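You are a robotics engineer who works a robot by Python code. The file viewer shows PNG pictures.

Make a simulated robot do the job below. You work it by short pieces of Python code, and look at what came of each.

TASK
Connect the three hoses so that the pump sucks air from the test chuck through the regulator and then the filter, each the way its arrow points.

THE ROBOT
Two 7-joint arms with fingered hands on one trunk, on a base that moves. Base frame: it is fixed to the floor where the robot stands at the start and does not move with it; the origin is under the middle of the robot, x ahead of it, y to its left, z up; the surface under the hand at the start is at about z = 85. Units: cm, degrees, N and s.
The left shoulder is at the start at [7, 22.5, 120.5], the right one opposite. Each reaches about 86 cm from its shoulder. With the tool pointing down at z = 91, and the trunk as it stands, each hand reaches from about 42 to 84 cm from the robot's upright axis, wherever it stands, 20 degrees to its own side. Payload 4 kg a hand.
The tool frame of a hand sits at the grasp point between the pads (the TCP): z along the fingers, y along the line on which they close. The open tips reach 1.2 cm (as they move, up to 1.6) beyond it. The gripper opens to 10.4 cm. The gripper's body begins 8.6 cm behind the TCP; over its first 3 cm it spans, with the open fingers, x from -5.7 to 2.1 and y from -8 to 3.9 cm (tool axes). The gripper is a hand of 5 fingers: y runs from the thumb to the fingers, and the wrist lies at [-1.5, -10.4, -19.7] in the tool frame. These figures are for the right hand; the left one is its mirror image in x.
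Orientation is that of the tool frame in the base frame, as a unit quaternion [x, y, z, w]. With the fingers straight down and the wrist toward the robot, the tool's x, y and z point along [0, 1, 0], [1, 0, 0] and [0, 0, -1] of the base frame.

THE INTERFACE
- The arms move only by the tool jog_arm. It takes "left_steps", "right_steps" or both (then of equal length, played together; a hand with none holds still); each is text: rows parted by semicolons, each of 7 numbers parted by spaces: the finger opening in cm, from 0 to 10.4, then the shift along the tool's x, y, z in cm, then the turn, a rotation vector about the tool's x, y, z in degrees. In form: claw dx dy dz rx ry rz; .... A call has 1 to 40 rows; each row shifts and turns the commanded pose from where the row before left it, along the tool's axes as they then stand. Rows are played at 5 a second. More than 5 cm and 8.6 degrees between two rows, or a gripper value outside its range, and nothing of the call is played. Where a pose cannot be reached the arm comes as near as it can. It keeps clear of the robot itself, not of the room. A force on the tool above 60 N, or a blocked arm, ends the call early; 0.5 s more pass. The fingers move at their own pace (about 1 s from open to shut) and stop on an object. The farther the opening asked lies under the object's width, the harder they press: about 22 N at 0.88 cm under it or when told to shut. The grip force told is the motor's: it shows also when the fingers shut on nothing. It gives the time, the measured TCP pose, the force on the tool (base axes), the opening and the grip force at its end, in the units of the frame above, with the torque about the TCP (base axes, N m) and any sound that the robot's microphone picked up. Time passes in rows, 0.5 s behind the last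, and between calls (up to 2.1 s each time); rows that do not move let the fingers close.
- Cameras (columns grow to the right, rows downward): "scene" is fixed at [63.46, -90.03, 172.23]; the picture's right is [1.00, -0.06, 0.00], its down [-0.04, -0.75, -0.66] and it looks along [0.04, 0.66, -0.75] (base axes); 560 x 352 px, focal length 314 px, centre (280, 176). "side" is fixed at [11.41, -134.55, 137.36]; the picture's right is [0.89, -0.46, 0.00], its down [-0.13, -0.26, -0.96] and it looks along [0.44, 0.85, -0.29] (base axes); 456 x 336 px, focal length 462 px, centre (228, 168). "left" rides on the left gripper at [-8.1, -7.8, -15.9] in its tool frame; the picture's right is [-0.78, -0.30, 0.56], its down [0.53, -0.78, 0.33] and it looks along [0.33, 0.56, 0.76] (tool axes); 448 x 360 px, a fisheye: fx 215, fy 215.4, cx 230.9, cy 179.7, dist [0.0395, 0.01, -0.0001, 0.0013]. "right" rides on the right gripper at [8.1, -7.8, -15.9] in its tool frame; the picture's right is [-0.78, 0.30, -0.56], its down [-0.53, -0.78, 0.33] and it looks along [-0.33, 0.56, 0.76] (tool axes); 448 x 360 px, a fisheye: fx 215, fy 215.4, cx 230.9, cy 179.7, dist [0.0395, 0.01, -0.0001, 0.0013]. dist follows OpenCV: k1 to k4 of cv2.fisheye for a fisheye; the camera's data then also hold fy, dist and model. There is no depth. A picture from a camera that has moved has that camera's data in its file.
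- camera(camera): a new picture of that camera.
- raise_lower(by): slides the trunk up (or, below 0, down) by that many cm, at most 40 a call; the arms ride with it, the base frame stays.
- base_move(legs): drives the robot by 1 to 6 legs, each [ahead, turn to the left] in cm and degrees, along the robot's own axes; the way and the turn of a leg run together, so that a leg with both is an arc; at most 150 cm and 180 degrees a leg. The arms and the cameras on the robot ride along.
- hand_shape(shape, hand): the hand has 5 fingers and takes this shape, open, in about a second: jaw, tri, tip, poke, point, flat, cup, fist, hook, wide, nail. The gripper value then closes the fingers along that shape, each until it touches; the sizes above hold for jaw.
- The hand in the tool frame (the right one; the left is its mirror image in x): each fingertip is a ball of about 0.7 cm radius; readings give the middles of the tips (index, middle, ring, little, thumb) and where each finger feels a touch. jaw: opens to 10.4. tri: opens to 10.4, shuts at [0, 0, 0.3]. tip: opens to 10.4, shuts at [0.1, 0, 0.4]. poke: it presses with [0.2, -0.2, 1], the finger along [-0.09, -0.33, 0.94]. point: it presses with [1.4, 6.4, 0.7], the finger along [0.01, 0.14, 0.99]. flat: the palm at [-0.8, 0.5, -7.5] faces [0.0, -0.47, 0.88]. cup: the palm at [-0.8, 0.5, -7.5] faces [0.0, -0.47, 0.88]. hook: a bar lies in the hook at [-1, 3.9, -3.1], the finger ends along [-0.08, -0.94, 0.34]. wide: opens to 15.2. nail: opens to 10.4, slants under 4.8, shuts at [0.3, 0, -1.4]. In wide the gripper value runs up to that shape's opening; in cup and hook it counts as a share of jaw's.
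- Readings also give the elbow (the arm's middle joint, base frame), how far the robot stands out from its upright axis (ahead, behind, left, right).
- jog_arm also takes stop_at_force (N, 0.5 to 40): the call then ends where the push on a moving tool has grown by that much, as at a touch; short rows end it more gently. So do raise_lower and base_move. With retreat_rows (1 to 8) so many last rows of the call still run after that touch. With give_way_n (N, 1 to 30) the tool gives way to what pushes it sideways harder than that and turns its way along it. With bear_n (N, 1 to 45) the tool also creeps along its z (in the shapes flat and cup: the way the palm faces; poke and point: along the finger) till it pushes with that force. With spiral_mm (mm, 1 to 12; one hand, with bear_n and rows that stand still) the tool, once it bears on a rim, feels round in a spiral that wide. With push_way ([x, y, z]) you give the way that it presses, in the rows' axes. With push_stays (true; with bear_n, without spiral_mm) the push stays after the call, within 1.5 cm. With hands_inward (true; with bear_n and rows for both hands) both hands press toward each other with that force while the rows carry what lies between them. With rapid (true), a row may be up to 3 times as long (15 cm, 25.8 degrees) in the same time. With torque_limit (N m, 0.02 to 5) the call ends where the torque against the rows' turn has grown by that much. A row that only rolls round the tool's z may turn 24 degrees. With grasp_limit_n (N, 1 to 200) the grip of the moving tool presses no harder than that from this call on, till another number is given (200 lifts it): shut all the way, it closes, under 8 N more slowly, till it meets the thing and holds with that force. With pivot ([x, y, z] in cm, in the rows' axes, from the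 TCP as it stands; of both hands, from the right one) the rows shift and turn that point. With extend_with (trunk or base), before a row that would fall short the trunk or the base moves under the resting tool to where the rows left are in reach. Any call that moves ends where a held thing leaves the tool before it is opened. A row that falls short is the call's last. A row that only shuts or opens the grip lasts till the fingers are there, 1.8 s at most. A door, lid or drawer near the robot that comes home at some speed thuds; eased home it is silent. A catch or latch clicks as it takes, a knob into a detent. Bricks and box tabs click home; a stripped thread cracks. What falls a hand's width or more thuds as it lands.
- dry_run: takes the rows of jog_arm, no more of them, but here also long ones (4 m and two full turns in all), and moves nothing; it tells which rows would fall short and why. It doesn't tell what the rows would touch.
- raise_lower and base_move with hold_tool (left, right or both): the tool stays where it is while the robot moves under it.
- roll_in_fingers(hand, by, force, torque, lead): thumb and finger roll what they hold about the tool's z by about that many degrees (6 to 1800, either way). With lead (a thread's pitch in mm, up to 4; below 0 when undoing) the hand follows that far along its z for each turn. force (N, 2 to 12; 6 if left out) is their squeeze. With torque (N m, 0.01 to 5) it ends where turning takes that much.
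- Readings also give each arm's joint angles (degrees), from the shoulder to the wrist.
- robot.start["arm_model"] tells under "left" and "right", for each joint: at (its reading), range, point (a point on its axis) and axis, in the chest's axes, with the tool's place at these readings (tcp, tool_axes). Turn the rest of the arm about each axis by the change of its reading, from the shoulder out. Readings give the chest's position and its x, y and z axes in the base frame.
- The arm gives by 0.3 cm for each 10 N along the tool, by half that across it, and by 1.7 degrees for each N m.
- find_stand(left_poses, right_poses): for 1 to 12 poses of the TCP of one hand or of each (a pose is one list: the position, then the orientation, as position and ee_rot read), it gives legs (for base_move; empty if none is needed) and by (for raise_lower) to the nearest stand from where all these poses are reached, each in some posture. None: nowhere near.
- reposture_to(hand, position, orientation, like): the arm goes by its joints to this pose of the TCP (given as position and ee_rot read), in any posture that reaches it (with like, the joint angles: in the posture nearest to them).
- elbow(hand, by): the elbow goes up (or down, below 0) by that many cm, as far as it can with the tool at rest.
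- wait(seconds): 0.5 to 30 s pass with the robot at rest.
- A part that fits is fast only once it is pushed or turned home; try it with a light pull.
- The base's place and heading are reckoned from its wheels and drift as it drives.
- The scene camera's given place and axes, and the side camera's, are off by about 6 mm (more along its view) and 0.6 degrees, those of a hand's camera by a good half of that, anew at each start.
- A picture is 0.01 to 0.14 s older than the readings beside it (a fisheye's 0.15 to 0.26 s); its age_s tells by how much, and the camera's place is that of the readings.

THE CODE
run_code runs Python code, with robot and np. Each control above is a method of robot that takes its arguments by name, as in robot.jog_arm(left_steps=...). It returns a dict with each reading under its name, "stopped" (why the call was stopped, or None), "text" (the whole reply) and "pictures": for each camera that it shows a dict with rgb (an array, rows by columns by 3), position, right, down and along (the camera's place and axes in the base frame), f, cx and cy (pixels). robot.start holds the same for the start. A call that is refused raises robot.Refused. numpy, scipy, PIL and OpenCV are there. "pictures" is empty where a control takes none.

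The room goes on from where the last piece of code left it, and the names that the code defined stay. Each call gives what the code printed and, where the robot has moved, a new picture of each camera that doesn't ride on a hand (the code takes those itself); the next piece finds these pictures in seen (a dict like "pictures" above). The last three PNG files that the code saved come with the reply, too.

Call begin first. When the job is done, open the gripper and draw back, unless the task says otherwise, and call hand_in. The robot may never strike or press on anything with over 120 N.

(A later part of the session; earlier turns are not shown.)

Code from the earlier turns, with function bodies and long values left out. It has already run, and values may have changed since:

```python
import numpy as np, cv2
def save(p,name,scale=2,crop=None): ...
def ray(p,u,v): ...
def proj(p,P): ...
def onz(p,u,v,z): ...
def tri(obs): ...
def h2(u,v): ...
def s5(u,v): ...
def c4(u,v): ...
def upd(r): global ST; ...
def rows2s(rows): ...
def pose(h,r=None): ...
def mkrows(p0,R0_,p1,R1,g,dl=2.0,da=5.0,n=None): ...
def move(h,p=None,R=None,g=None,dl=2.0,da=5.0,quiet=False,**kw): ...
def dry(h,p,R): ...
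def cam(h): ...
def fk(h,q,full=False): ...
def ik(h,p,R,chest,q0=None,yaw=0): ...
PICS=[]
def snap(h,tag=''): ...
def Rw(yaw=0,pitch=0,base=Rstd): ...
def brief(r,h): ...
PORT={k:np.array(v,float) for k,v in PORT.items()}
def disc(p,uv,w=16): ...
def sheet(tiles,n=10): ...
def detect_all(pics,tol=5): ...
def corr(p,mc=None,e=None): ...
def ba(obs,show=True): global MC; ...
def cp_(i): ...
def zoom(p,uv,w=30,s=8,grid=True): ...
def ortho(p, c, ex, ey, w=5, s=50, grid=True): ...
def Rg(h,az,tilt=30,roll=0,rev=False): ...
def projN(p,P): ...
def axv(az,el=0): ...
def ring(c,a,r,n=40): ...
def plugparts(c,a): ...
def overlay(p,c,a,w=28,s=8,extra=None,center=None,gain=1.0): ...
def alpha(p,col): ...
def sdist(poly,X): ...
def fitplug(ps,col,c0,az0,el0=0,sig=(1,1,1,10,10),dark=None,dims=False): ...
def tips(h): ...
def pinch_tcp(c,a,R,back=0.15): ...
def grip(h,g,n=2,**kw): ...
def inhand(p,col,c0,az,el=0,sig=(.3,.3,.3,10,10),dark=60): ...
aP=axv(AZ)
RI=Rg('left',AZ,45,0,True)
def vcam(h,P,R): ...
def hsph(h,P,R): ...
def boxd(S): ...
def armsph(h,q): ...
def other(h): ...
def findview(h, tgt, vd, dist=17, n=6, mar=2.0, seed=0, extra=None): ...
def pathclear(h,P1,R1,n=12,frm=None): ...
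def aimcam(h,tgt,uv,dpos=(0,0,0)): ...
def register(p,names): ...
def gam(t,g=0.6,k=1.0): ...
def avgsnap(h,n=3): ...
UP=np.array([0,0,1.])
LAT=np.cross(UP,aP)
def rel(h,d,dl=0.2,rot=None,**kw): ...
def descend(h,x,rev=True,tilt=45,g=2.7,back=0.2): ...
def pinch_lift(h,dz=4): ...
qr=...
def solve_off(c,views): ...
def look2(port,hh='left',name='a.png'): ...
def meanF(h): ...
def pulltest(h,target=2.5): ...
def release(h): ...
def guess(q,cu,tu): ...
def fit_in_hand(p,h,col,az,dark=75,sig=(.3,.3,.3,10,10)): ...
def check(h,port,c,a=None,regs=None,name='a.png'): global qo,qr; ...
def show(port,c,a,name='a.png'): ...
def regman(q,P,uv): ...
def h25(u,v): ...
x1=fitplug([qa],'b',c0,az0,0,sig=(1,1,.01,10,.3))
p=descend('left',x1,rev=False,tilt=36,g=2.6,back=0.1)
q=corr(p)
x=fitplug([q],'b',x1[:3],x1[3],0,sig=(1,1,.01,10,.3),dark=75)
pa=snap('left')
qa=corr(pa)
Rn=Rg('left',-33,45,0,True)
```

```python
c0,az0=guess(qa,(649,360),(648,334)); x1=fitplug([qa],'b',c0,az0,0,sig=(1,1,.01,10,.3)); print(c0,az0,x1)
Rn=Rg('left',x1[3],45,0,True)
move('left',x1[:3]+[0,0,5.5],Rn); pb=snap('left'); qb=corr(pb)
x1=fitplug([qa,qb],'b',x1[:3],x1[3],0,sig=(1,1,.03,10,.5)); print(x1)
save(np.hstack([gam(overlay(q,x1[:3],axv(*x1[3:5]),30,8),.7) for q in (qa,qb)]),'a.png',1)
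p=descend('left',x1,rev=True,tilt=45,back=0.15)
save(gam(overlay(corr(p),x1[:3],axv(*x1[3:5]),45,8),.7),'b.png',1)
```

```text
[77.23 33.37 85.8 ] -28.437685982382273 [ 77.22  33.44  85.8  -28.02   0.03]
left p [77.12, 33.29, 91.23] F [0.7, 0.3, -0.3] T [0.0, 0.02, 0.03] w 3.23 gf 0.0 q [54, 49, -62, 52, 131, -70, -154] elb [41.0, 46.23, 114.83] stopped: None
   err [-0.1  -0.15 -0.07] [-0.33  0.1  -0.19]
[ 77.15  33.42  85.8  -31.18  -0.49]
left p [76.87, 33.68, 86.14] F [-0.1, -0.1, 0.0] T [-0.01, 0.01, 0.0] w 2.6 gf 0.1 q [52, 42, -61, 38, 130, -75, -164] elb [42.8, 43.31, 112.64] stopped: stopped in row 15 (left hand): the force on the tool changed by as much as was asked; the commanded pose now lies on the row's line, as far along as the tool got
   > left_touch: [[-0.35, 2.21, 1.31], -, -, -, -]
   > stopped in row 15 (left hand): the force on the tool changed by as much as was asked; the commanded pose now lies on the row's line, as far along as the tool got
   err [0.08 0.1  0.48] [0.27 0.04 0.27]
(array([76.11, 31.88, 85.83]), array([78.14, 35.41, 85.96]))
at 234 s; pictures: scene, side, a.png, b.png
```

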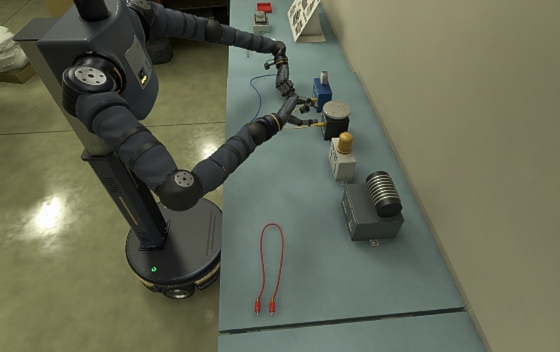

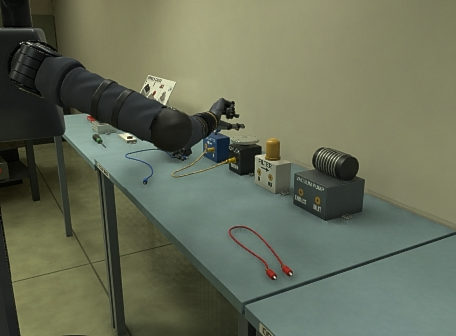

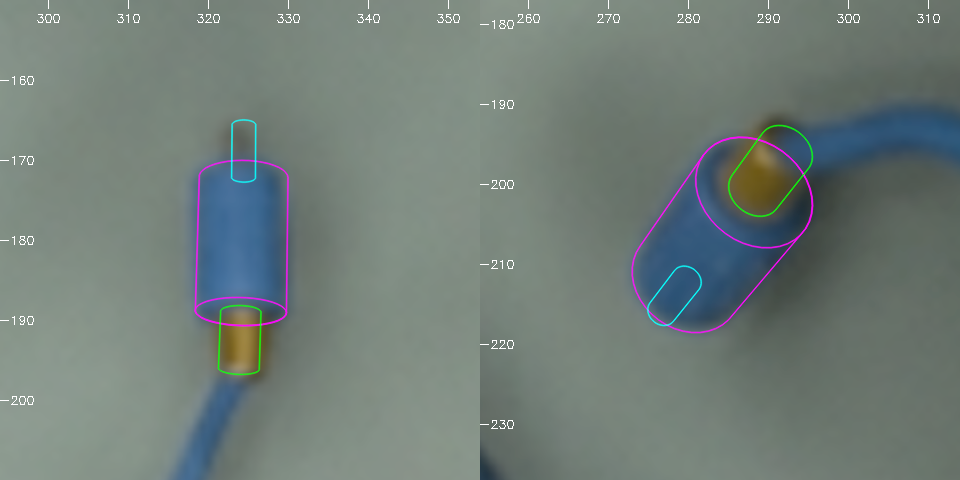

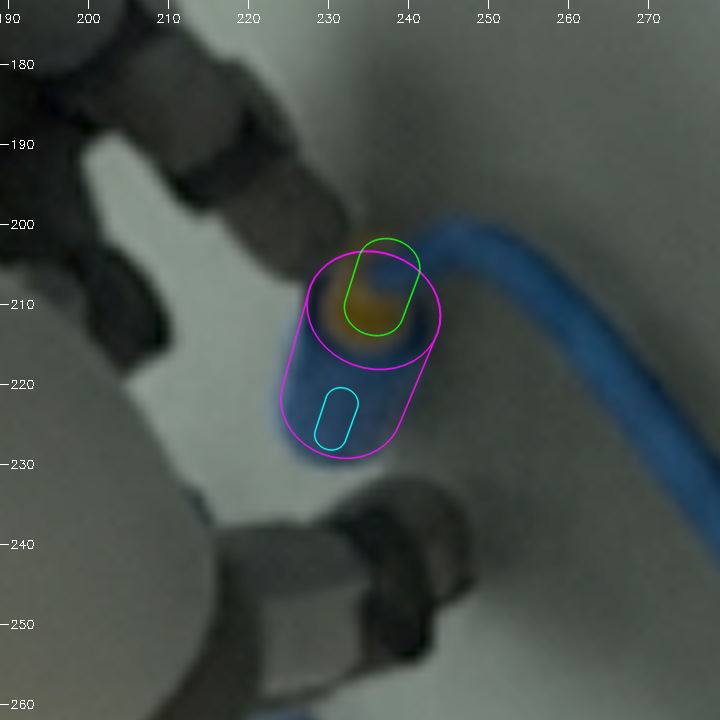

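```python
PT=PORT['regOUT']=np.array([86.25,31.54,90.1])
rel('left',[0,0,-0.05],dl=0.1)
grip('left',1.9,grasp_limit_n=30); r=grip('left',0.3,3); print(r['left_fingertips'])
rel('left',[0,0,3.5],dl=0.7)
r=move('left',PT-aP*6+[0,-.1,.42],RI,dl=1,da=4); print(r['left_fingertips'])
ex=np.r_[np.array([[x,y,z,2] for x,y,z in [(84,8,90),(79,7,88),(74,8,86.5),(70,10,86),(84,25,90),(78,21,88)]],float),hsph('left',PT-aP*1.2+[0,0,.4],RI)]
V=findview('right',PT-aP*1.5,[-.55,-1,.33],mar=3,extra=ex,n=4); pc=pathclear('right',*V[:2]); t=dry('right',*V[:2]); print(pc,t[:300])
if pc[0].min()>2.3 and pc[1]>2.5 and t.startswith('every'):
    move('right',V[0],V[1],dl=1.5)
    move('left',PT-aP*3.2+[0,-.15,.45],RI,dl=0.5,stop_at_force=3)
    c=PT-aP*2.8
    check('left','regOUT',c)
```

```text
left p [76.87, 33.7, 86.1] F [0.0, 0.3, 1.6] T [0.03, -0.02, 0.0] w 3.03 gf 2.3 q [52, 42, -61, 37, 130, -75, -164] elb [42.62, 43.14, 112.6] stopped: None
   > left_touch: [-, -, -, -, [-0.31, -2.36, 1.22]]
left p [76.83, 33.7, 86.11] F [-0.13, 0.14, 1.71] T [0.01, -0.04, -0.02] w 1.97 gf 4.4 q [52, 42, -61, 38, 130, -75, -164] elb [42.95, 43.48, 112.16] stopped: None
   > left_touch: [[-0.22, 0.88, 0.4], -, -, -, [-0.11, -0.78, 0.19]]
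left p [76.84, 33.72, 86.12] F [-0.58, 0.29, 1.41] T [0.04, 0.0, -0.01] w 1.68 gf 10.8 q [52, 42, -61, 38, 130, -75, -164] elb [42.95, 43.48, 112.16] stopped: None
   > left_touch: [[-0.15, 0.79, 0.34], -, -, -, [-0.04, -0.55, 0.25]]
[[-0.09, 1.27, 0.33], [0.76, -0.22, -5.86], [2.53, -0.32, -6.46], [3.69, -0.59, -7.0], [-0.08, -1.2, 0.18]]
left p [76.69, 33.56, 89.56] F [0.0, -0.4, -0.4] T [0.0, 0.01, -0.03] w 1.47 gf 10.0 q [53, 46, -60, 46, 129, -74, -158] elb [41.41, 44.89, 113.69] stopped: None
   > left_touch: [[-0.11, 0.83, 0.3], -, -, -, [-0.07, -0.71, 0.29]]
left p [80.33, 31.35, 90.46] F [0.2, 0.1, -0.5] T [0.0, 0.0, -0.03] w 1.48 gf 9.8 q [49, 54, -66, 74, 119, -31, -120] elb [38.26, 47.93, 114.62] stopped: None
   > left_touch: [[-0.21, 0.82, 0.3], -, -, -, [-0.17, -0.7, 0.38]]
   err [ 0.08  0.11 -0.06] [ 0.   -0.28  0.16]
[[-0.08, 1.21, 0.43], [0.76, -0.22, -5.86], [2.53, -0.32, -6.46], [3.69, -0.59, -7.0], [-0.08, -1.2, 0.18]]
cost [np.float64(0.8), np.float64(0.9), np.float64(1.0), np.float64(21.0)] q [  71.  -14. -108.   37.  -81.  -32.   78.] P [ 87.29  23.26 107.13] cam [74.43 13.31 95.81] dist 21.7 uv [127.33  39.83] clear 4.9 z [0.97 0.19 0.15] x [ 0.13  0.09 -0.99]
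(array([ 9. ,  8.8,  9.4, 10.4,  9.4,  9. ,  8.6,  8.1,  7.7,  7.5,  6.2,
        4.9]), np.float64(4.7)) every row is in reach
right fingertips at the last pose, as now bent (base frame): [[87.2, 25.7, 107.3], [82.7, 21.9, 107.3], [81.7, 21.3, 108.7], [81.0, 21.0, 109.8], [88.1, 20.9, 107.0]]
right p [87.32, 23.26, 107.1] F [-1.0, 0.0, -0.2] T [-0.01, 0.01, -0.03] w 3.36 gf 0.0 q [68, -13, -98, 38, -90, -28, 77] elb [51.0, -13.5, 115.3] stopped: None
   > left_touch: [[-0.17, 0.73, 0.28], -, -, -, [-0.12, -0.67, 0.36]]
   err [ 0.03 -0.   -0.03] [ 0.14 -0.03 -0.12]
left p [83.14, 31.12, 90.54] F [0.1, -0.5, 0.5] T [0.0, -0.02, 0.03] w 1.48 gf 10.0 q [52, 49, -65, 66, 119, -35, -121] elb [40.53, 46.22, 113.96] stopped: None
   > left_touch: [[-0.1, 0.79, 0.41], -, -, -, [-0.12, -0.71, 0.27]]
   err [ 0.09 -0.16 -0.01] [0.04 0.08 0.05]
no regOUT
at 246 s; pictures: scene, side, a.png, b.png
```

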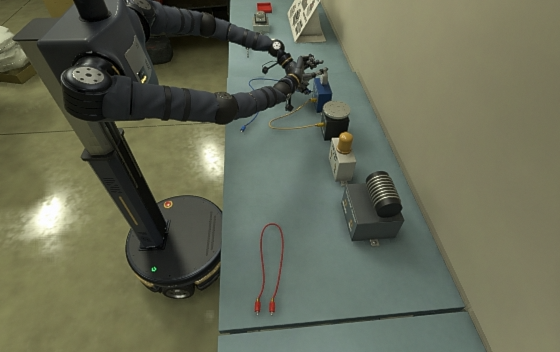

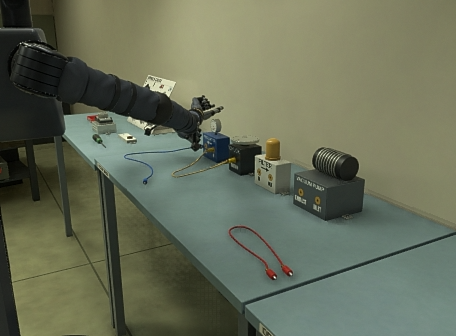

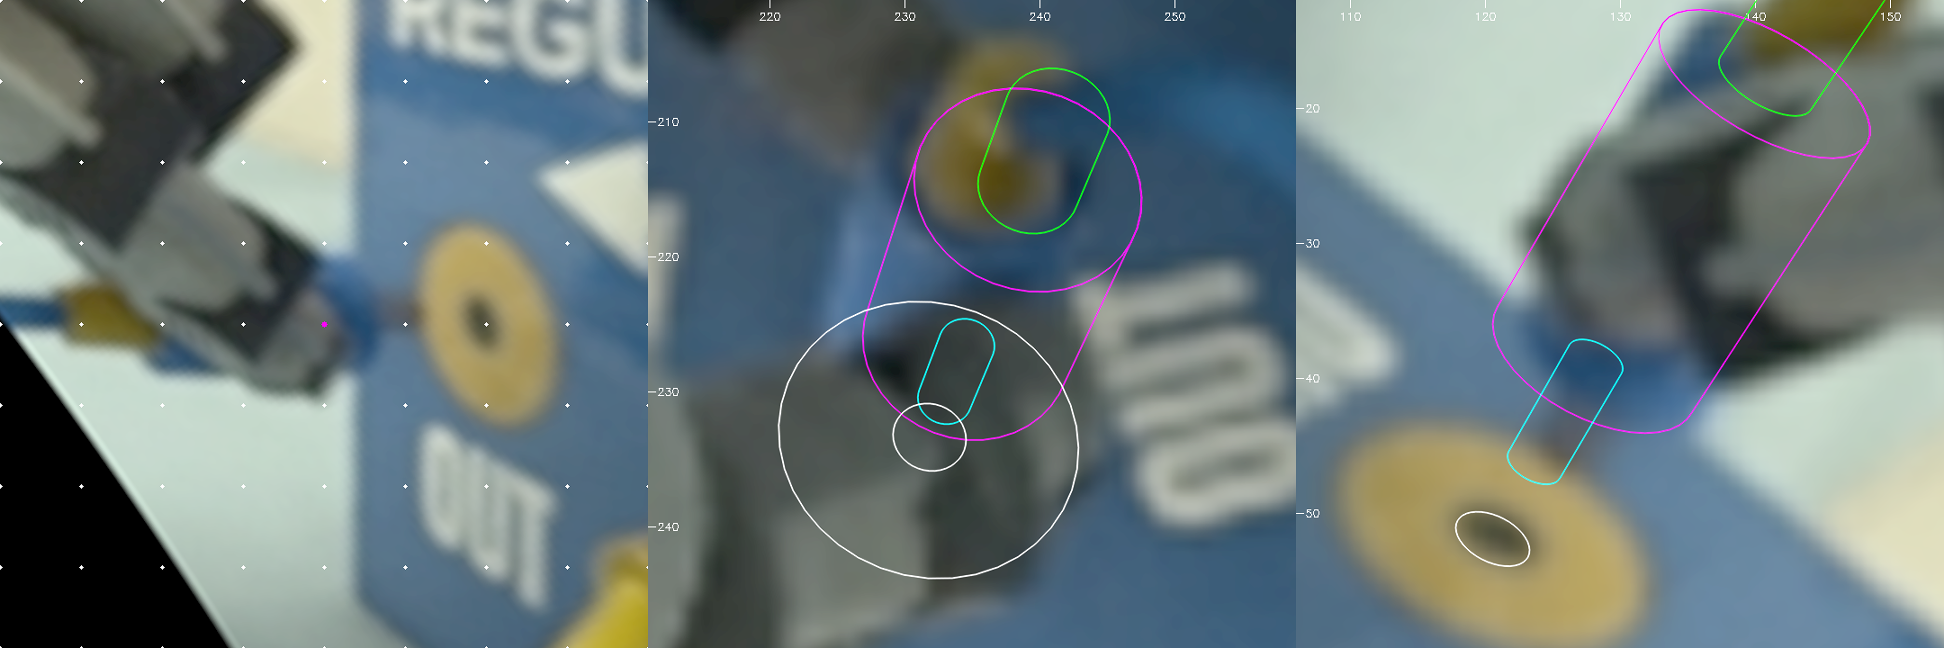

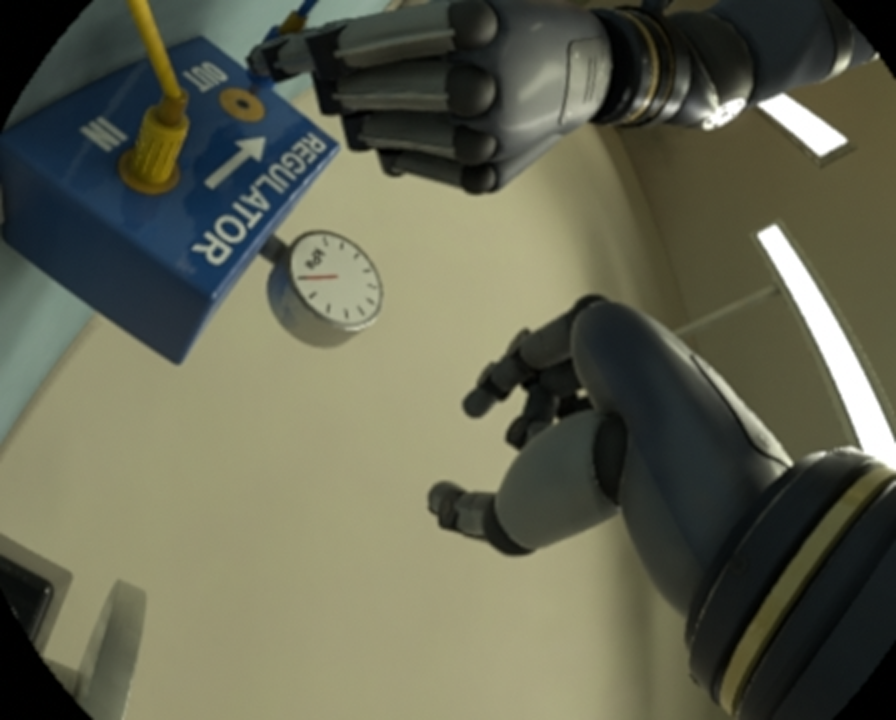

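```python
def regface(q,ref,port,box,show=None):
    # box=(lat0,lat1,z0,z1) on the face, cm from the port, picture right = -LAT
    PT=PORT[port]; s=40;w=7
    A=cv2.cvtColor(ortho(ref,PT,-LAT,UP,w,s,False),cv2.COLOR_RGB2GRAY).astype(np.float32)
    B=cv2.cvtColor(ortho(q,PT,-LAT,UP,w,s,False),cv2.COLOR_RGB2GRAY).astype(np.float32)
    x0,x1,y0,y1=int((box[0]+w)*s),int((box[1]+w)*s),int((w-box[3])*s),int((w-box[2])*s); m=30
    res=cv2.matchTemplate(B[y0-m:y1+m,x0-m:x1+m],A[y0:y1,x0:x1],cv2.TM_CCOEFF_NORMED); _,v,_,l=cv2.minMaxLoc(res)
    dx,dz=(l[0]-m)/s,-(l[1]-m)/s; print('face shift right,up',dx,dz,'corr',round(v,2))
    if show: save(np.hstack([cv2.rectangle(A.copy(),(x0,y0),(x1,y1),255),B]),show,1)
    return regman(q,PT,projN(q,PT-LAT*dx+UP*dz))
REF={'regOUT':register(PICS[9],['regOUT'])}
qo=regface(qo,REF['regOUT'],'regOUT',(-1.3,1.3,-3.4,-1.6),'b.png')
show('regOUT',c,aP)
```

```text
face shift right,up -0.075 0.175 corr 0.96
at 246 s; pictures: b.png, a.png
```

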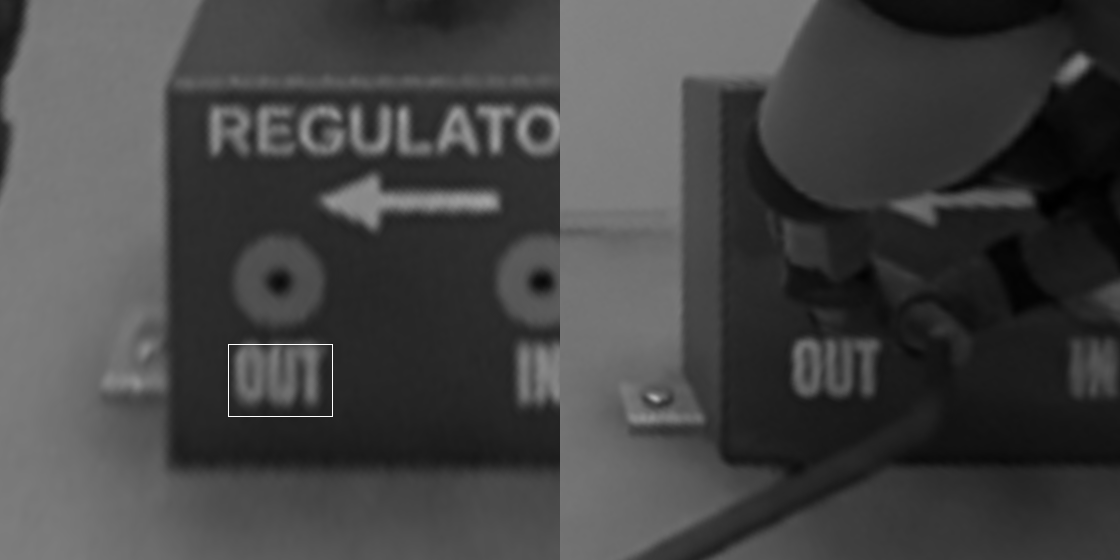

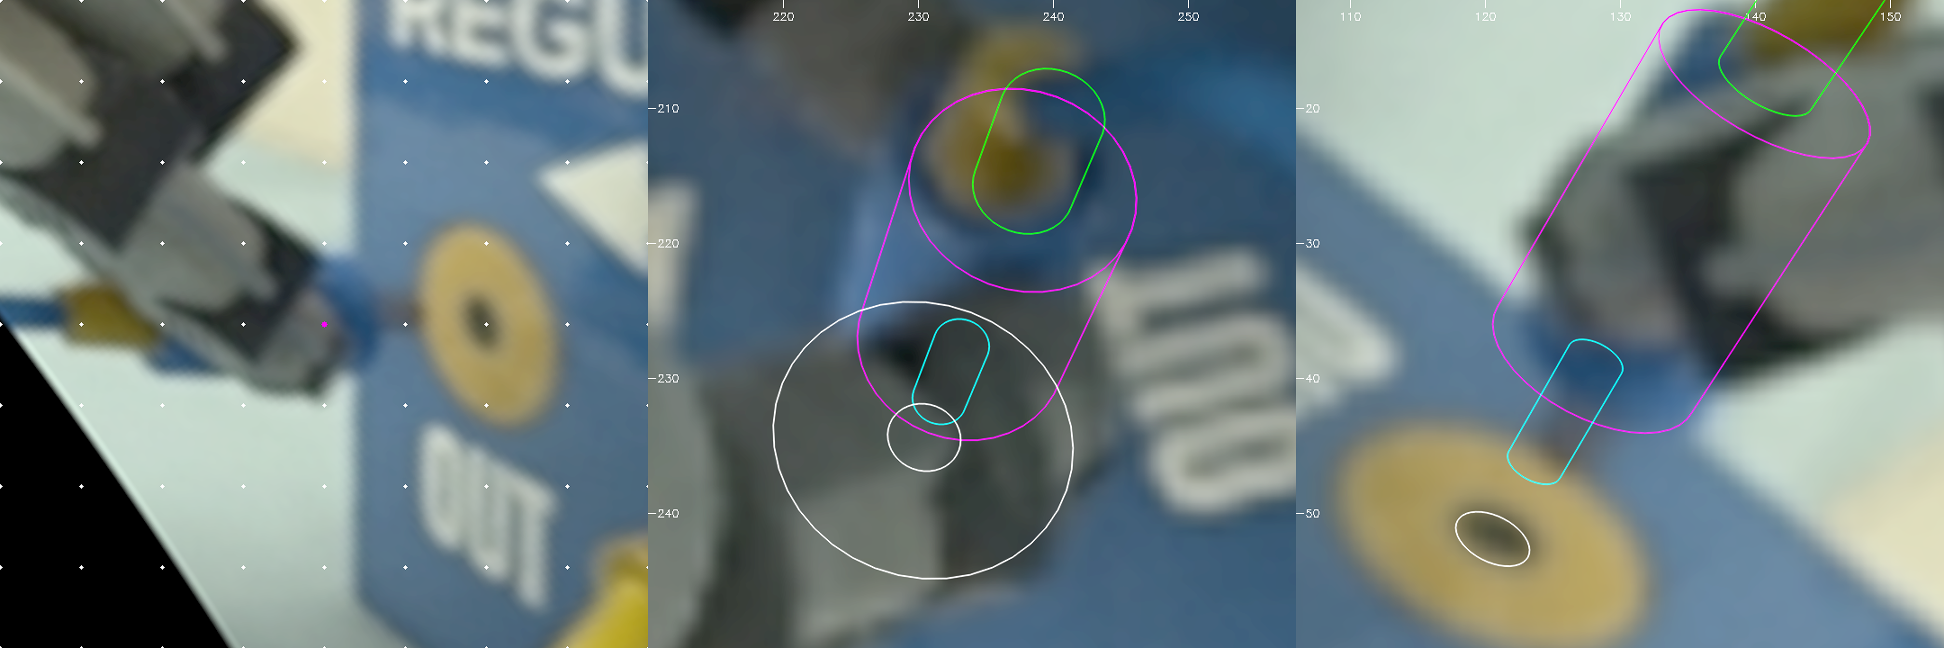

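```python
o=solve_off(c,[(qo,(-1.6,-2.4)),(qr,(1.7,-0.2))])
rel('left',-o[1]*LAT-o[2]*UP+0.2*aP)
c=PT-aP*(2.6-o[0])
pr=avgsnap('right',2); qr=register(pr,['regOUT']); po=avgsnap('left',2); qo=regface(corr(po),REF['regOUT'],'regOUT',(-1.3,1.3,-3.4,-1.6)); show('regOUT',c,aP)
```

```text
axial,lat,up [-0.22 -0.17  0.16] res [-0.18  0.09 -0.11 -0.16]
left p [83.28, 31.43, 90.54] F [0.7, -0.1, -1.3] T [-0.01, 0.03, 0.0] w 1.48 gf 10.0 q [52, 49, -64, 65, 119, -35, -122] elb [40.58, 46.31, 113.84] stopped: None
   > left_touch: [[-0.02, 0.81, 0.31], -, -, -, [-0.08, -0.76, 0.27]]
face shift right,up -0.25 0.2 corr 0.96
at 247 s; pictures: scene, side, a.png
```

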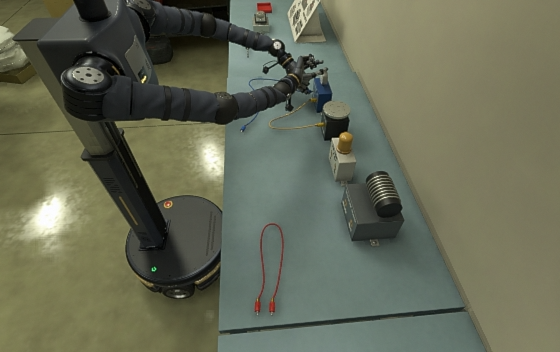

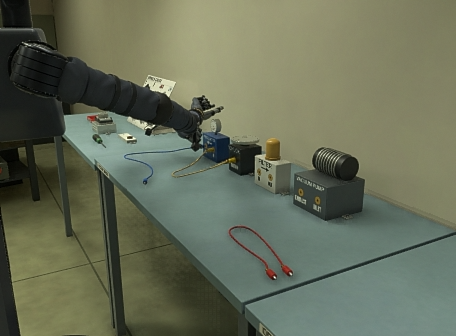

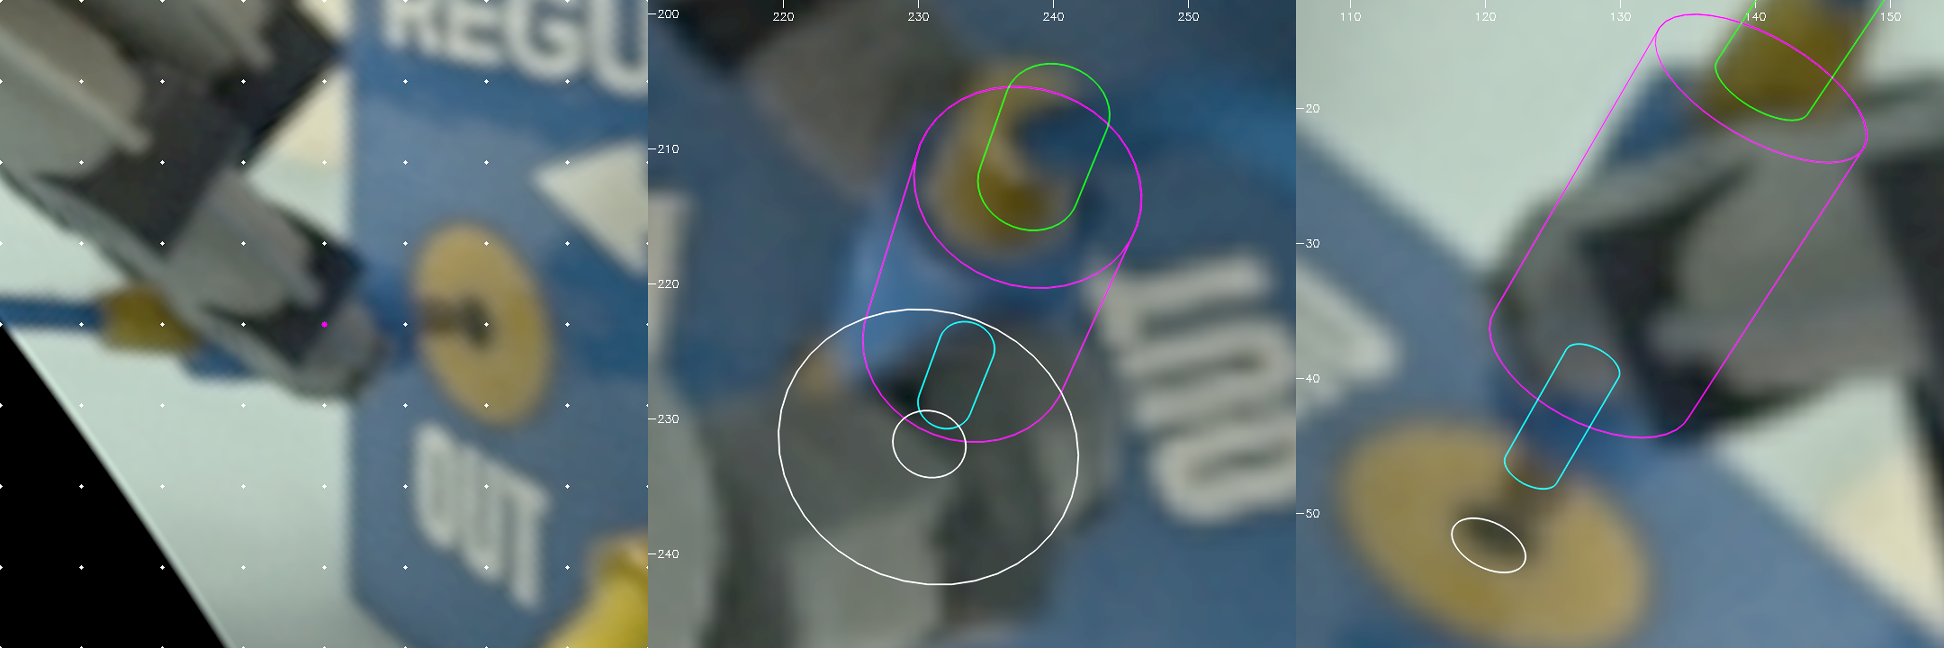

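```python
o=solve_off(c,[(qo,(-1.9,1.2)),(qr,(-1.3,3.8))])
rel('left',-o[1]*LAT-o[2]*UP*0.7)
r=rel('left',aP*1.1,dl=0.1,stop_at_force=4)
look2('regOUT')
```

```text
axial,lat,up [ 0.33 -0.07  0.1 ] res [-0.03  0.01 -0.02 -0.02]
left p [83.29, 31.45, 90.5] F [-0.8, -0.6, -0.2] T [-0.01, 0.03, 0.01] w 1.48 gf 9.9 q [52, 49, -64, 65, 119, -35, -122] elb [40.58, 46.31, 113.84] stopped: None
   > left_touch: [[-0.09, 0.84, 0.41], -, -, -, [-0.04, -0.66, 0.26]]
left p [83.9, 31.37, 90.5] F [-2.0, 0.0, -0.5] T [0.03, 0.02, -0.03] w 1.22 gf 21.9 q [53, 48, -65, 62, 120, -36, -124] elb [41.46, 45.5, 113.96] stopped: stopped in row 12 (left hand): the force on the tool changed by as much as was asked; the commanded pose now lies on the row's line, as far along as the tool got
   > left_touch: [[-0.13, 0.69, 0.35], -, -, -, [-0.11, -0.69, 0.33]]
   > stopped in row 12 (left hand): the force on the tool changed by as much as was asked; the commanded pose now lies on the row's line, as far along as the tool got
at 250 s; pictures: scene, side, a.png
```

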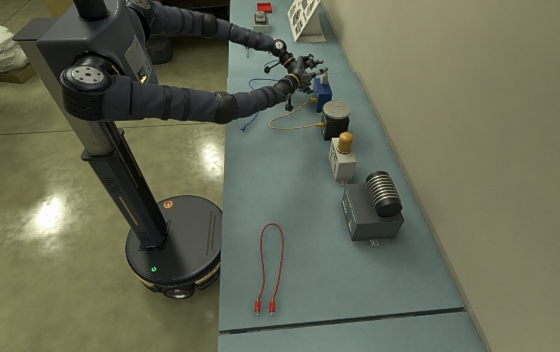

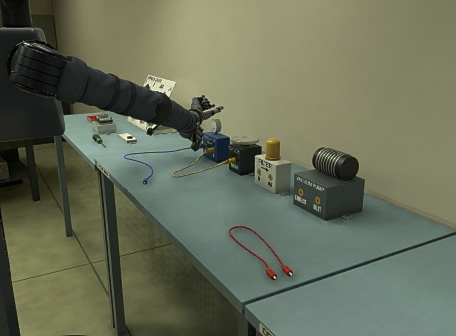

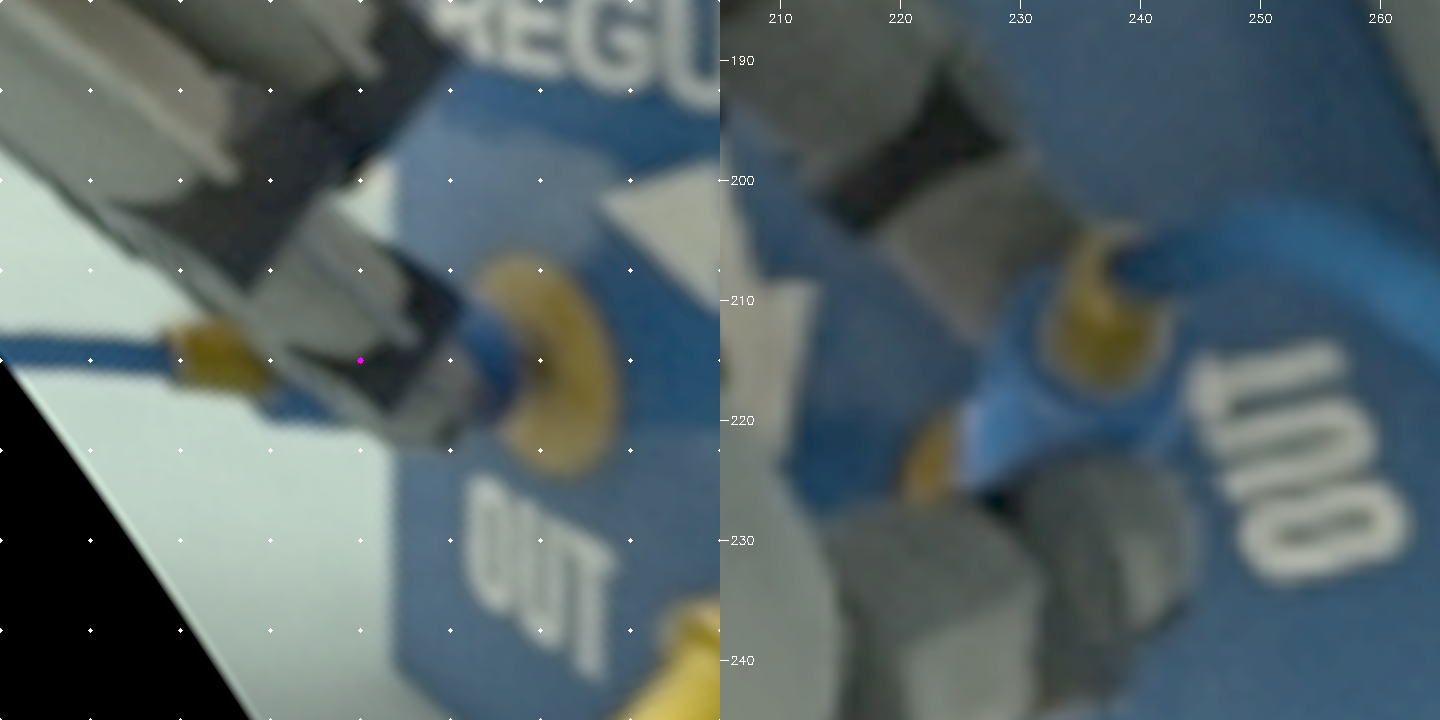

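```python
r=rel('left',aP*1.2,dl=0.1,stop_at_force=13)
look2('regOUT',name='a0.png')
if 'snap' in r['text']:
    F=pulltest('left')
    if F>2:
        rel('left',aP*0.2,dl=0.1); release('left')
    look2('regOUT',name='a1.png')
```

```text
left p [84.22, 31.32, 90.41] F [-7.2, 0.7, 0.9] T [-0.02, -0.01, 0.03] w 1.3 gf 22.0 q [53, 46, -64, 60, 120, -38, -124] elb [41.6, 45.18, 113.91] stopped: stopped in row 12 (left hand): the force on the tool changed by as much as was asked; the commanded pose now lies on the row's line, as far along as the tool got
   > left_touch: [[-0.18, 0.74, 0.3], -, -, -, [-0.13, -0.71, 0.34]]
   > stopped in row 12 (left hand): the force on the tool changed by as much as was asked; the commanded pose now lies on the row's line, as far along as the tool got
at 253 s; pictures: scene, side, a0.png
```

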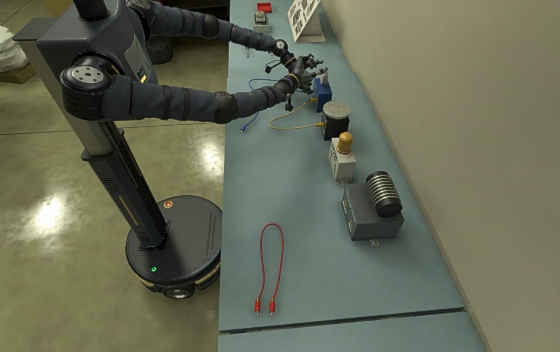

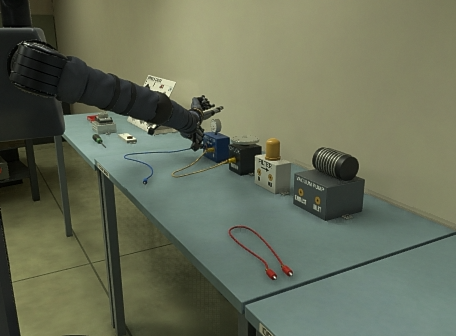

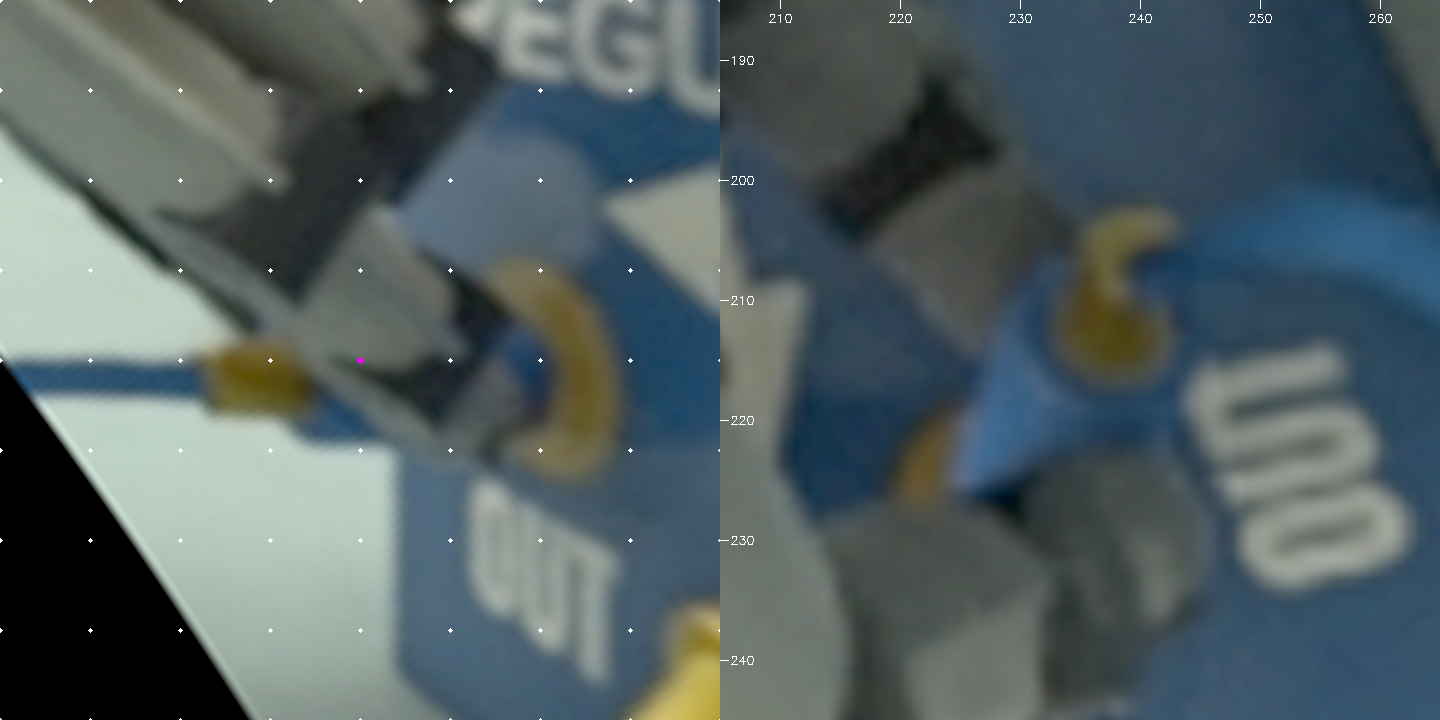

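```python
rel('left',[0,0,.12])
r=rel('left',aP*0.8,dl=0.1,stop_at_force=13)
look2('regOUT',name='a0.png')
if 'snap' in r['text']:
    F=pulltest('left')
    if F>2:
        rel('left',aP*0.2,dl=0.1); release('left')
    look2('regOUT',name='a1.png')
```

```text
left p [84.37, 31.4, 90.5] F [-6.6, 0.8, -0.1] T [0.03, 0.07, -0.03] w 1.31 gf 22.0 q [53, 47, -64, 61, 120, -37, -124] elb [41.31, 45.28, 113.9] stopped: None
   > left_touch: [[-0.35, 0.64, 0.31], -, -, -, [-0.1, -0.67, 0.2]]
left p [84.78, 31.53, 90.63] F [-10.9, 0.6, 0.6] T [0.03, 0.07, -0.01] w 1.32 gf 21.9 q [53, 45, -64, 59, 120, -38, -124] elb [42.01, 44.61, 113.82] stopped: None
   > left_touch: [[-0.18, 0.75, 0.26], -, -, -, [-0.06, -0.76, 0.31]]
   > heard: snap
pull log [np.float64(-11.6), (0.5, np.float64(-3.7)), (0.38, np.float64(2.7))]
left p [84.74, 31.35, 90.57] F [-1.7, 0.4, 0.5] T [0.01, 0.0, 0.03] w 1.3 gf 10.5 q [53, 46, -64, 60, 120, -37, -124] elb [41.6, 45.3, 113.6] stopped: None
   > left_touch: [[-0.18, 0.69, 0.39], -, -, -, [-0.23, -0.7, 0.43]]
left p [84.67, 31.42, 90.56] F [-0.18, 0.29, 0.13] T [0.02, 0.04, -0.01] w 3.08 gf 0.1 q [53, 46, -64, 60, 120, -38, -124] elb [41.58, 45.02, 113.58] stopped: None
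left p [81.66, 31.41, 93.99] F [0.2, -0.6, -0.5] T [0.01, 0.03, -0.02] w 3.08 gf 0.1 q [53, 54, -65, 74, 116, -34, -114] elb [38.89, 48.32, 115.66] stopped: None
at 266 s; pictures: scene, side, a0.png, a1.png
```

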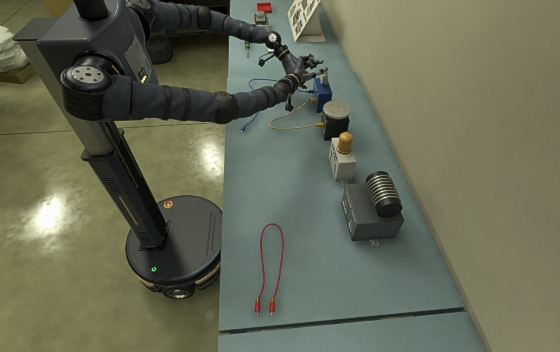

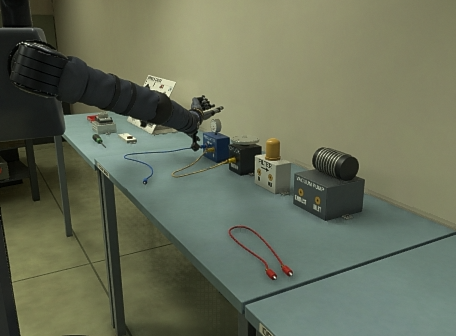

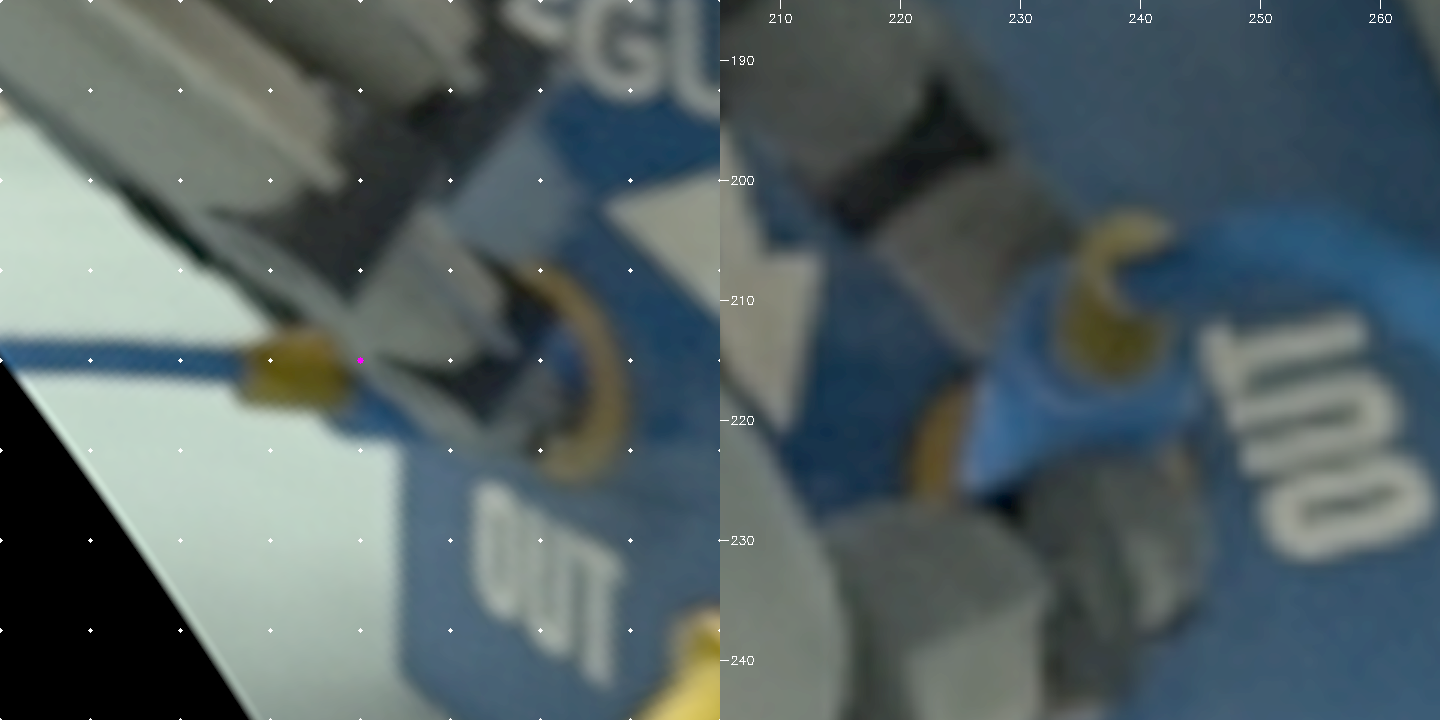

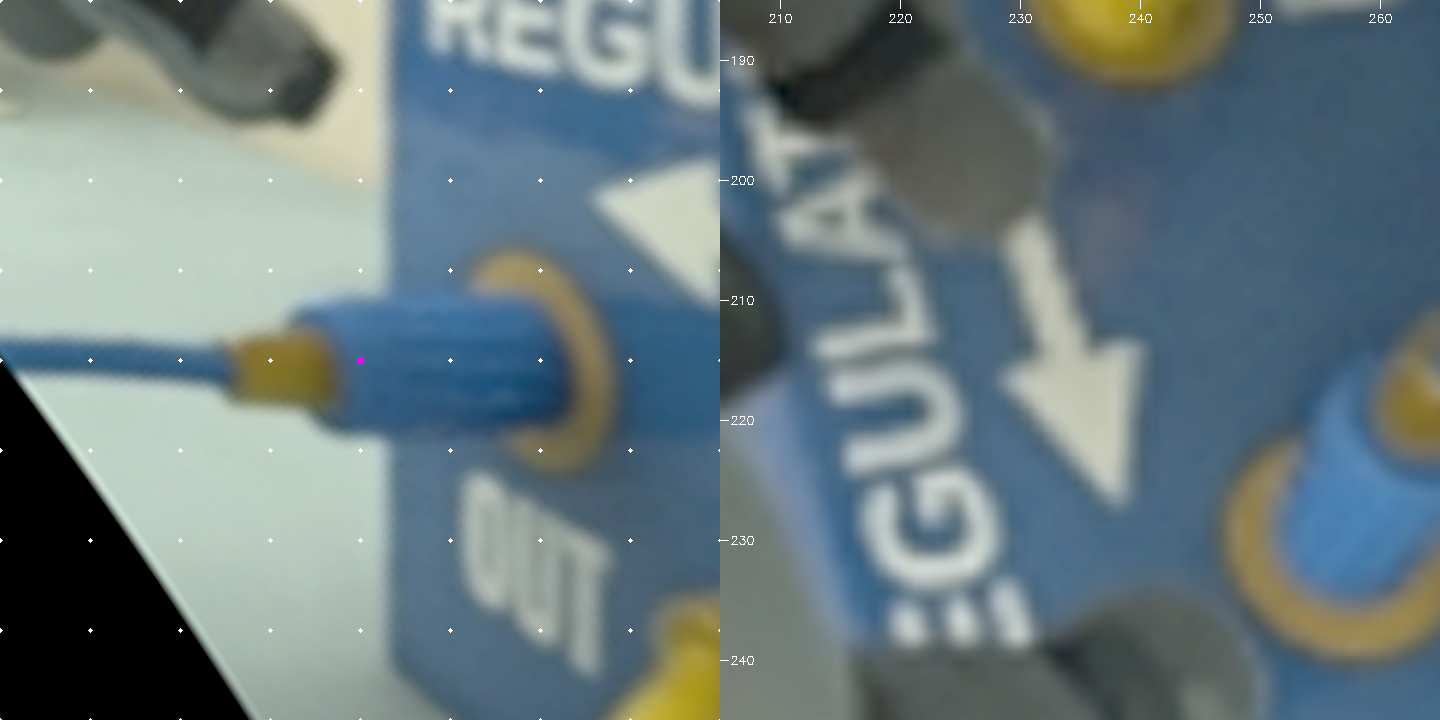

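```python
move('right',[82,0,110],dl=2,quiet=True)
move('right',[70,-32,104],Rw(0,10),dl=2)
move('left',[74,28,100],Rg('left',45,30,0,True))
move('left',[58,24,98],Rw(0,0)); pa=snap('left')
save(pa,'a.png',2)
```

```text
right p [69.86, -32.06, 103.89] F [0.5, 0.7, -0.7] T [0.01, -0.04, -0.03] w 3.36 gf 0.0 q [67, 74, -75, 118, 43, -55, 57] elb [32.42, -53.38, 123.64] stopped: None
   err [-0.14 -0.06 -0.11] [ 0.34 -0.23 -0.13]
left p [74.02, 28.11, 100.14] F [0.3, 0.1, 0.2] T [0.02, 0.03, -0.03] w 3.08 gf 0.1 q [63, 61, -74, 109, 43, -51, 4] elb [37.67, 50.49, 120.04] stopped: None
   err [0.02 0.11 0.14] [-0.25 -0.1   0.1 ]
left p [57.9, 23.93, 98.15] F [0.2, -0.7, 0.2] T [0.0, 0.0, 0.02] w 3.08 gf 0.1 q [48, 69, -67, 136, 34, -74, 70] elb [32.69, 52.7, 119.3] stopped: None
   err [-0.1  -0.07  0.15] [ 0.32  0.32 -0.16]
at 279 s; pictures: scene, side, a.png
```

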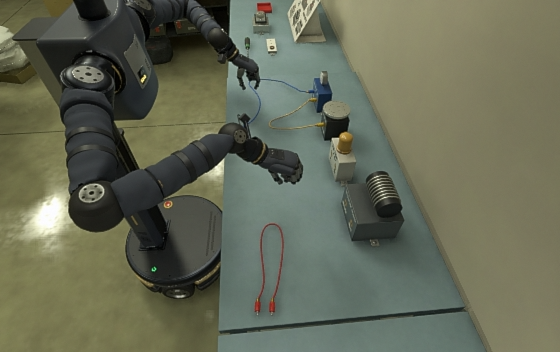

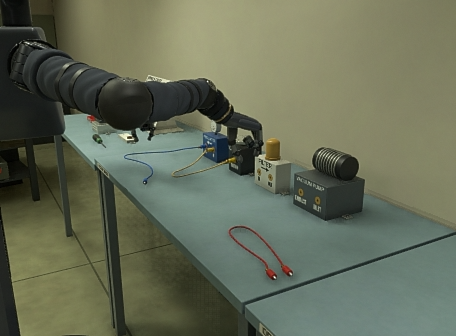

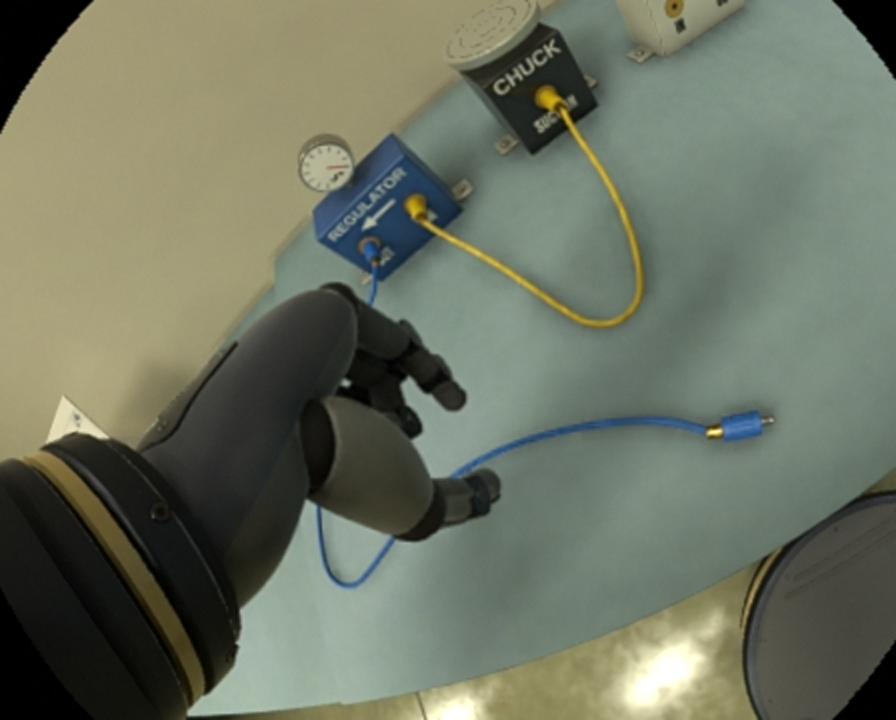

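```python
qa=corr(pa); c0,az0=guess(qa,(742,426),(775,420)); x2=fitplug([qa],'b',c0,az0,0,sig=(1,1,.01,10,.3)); print(c0,az0,x2)
move('left',x2[:3]+[0,0,6],Rg('left',x2[3],33))
p=descend('left',x2,rev=False,tilt=33,g=2.8,back=0.0)
q=corr(p); x=fitplug([q],'b',x2[:3],x2[3],0,sig=(1,1,.01,10,.3),dark=75); print(x,np.mean(tips('left'),0))
save(gam(overlay(q,x[:3],axv(*x[3:5]),45,8),.7),'b.png',1)
print(dry('left',[64,-12,88],Rg('left',-70,33))[:200],pathclear('left',[64,-12,88],Rg('left',-70,33)))
```

```text
[54.6  12.33 85.8 ] -112.42636828987062 [  54.66   12.39   85.8  -111.2     0.04]
left p [54.78, 12.32, 91.51] F [0.5, -0.5, 0.0] T [-0.01, -0.02, -0.01] w 3.08 gf 0.1 q [41, 66, -76, 122, 54, -27, 51] elb [32.34, 51.82, 116.47] stopped: None
   err [ 0.12 -0.07 -0.29] [ 0.04 -0.15  0.07]
left p [54.71, 12.51, 86.32] F [0.3, -0.1, -0.4] T [0.01, 0.02, -0.02] w 2.95 gf 0.1 q [37, 62, -78, 114, 52, -21, 47] elb [32.75, 50.69, 114.12] stopped: stopped in row 14 (left hand): the force on the tool changed by as much as was asked; the commanded pose now lies on the row's line, as far along as the tool got
   > stopped in row 14 (left hand): the force on the tool changed by as much as was asked; the commanded pose now lies on the row's line, as far along as the tool got
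   err [-0.06 -0.03  0.61] [-0.05  0.46 -0.28]
(array([56.54, 11.54, 85.95]), array([52.64, 13.17, 86.13]))
[  54.48   12.42   85.8  -111.93   -0.01] [54.59 12.35 86.04]
every row is in reach
left fingertips at the last pose, as now bent (base frame): [[66.3, -11.4, 87.7], [62.7, -9.0, 91.4], [61.8, -7.3, 91.3], [61.3, -6.2, 91.2], [62.3, -12.8, 87.7]] (array([-0.7, -0.6, -0.4, -0.3, -0.1,  0. ,  0.2,  0.3,  0.5,  0.6,  0.8,
        0.9]), np.float64(11.2))
at 286 s; pictures: scene, side, b.png
```

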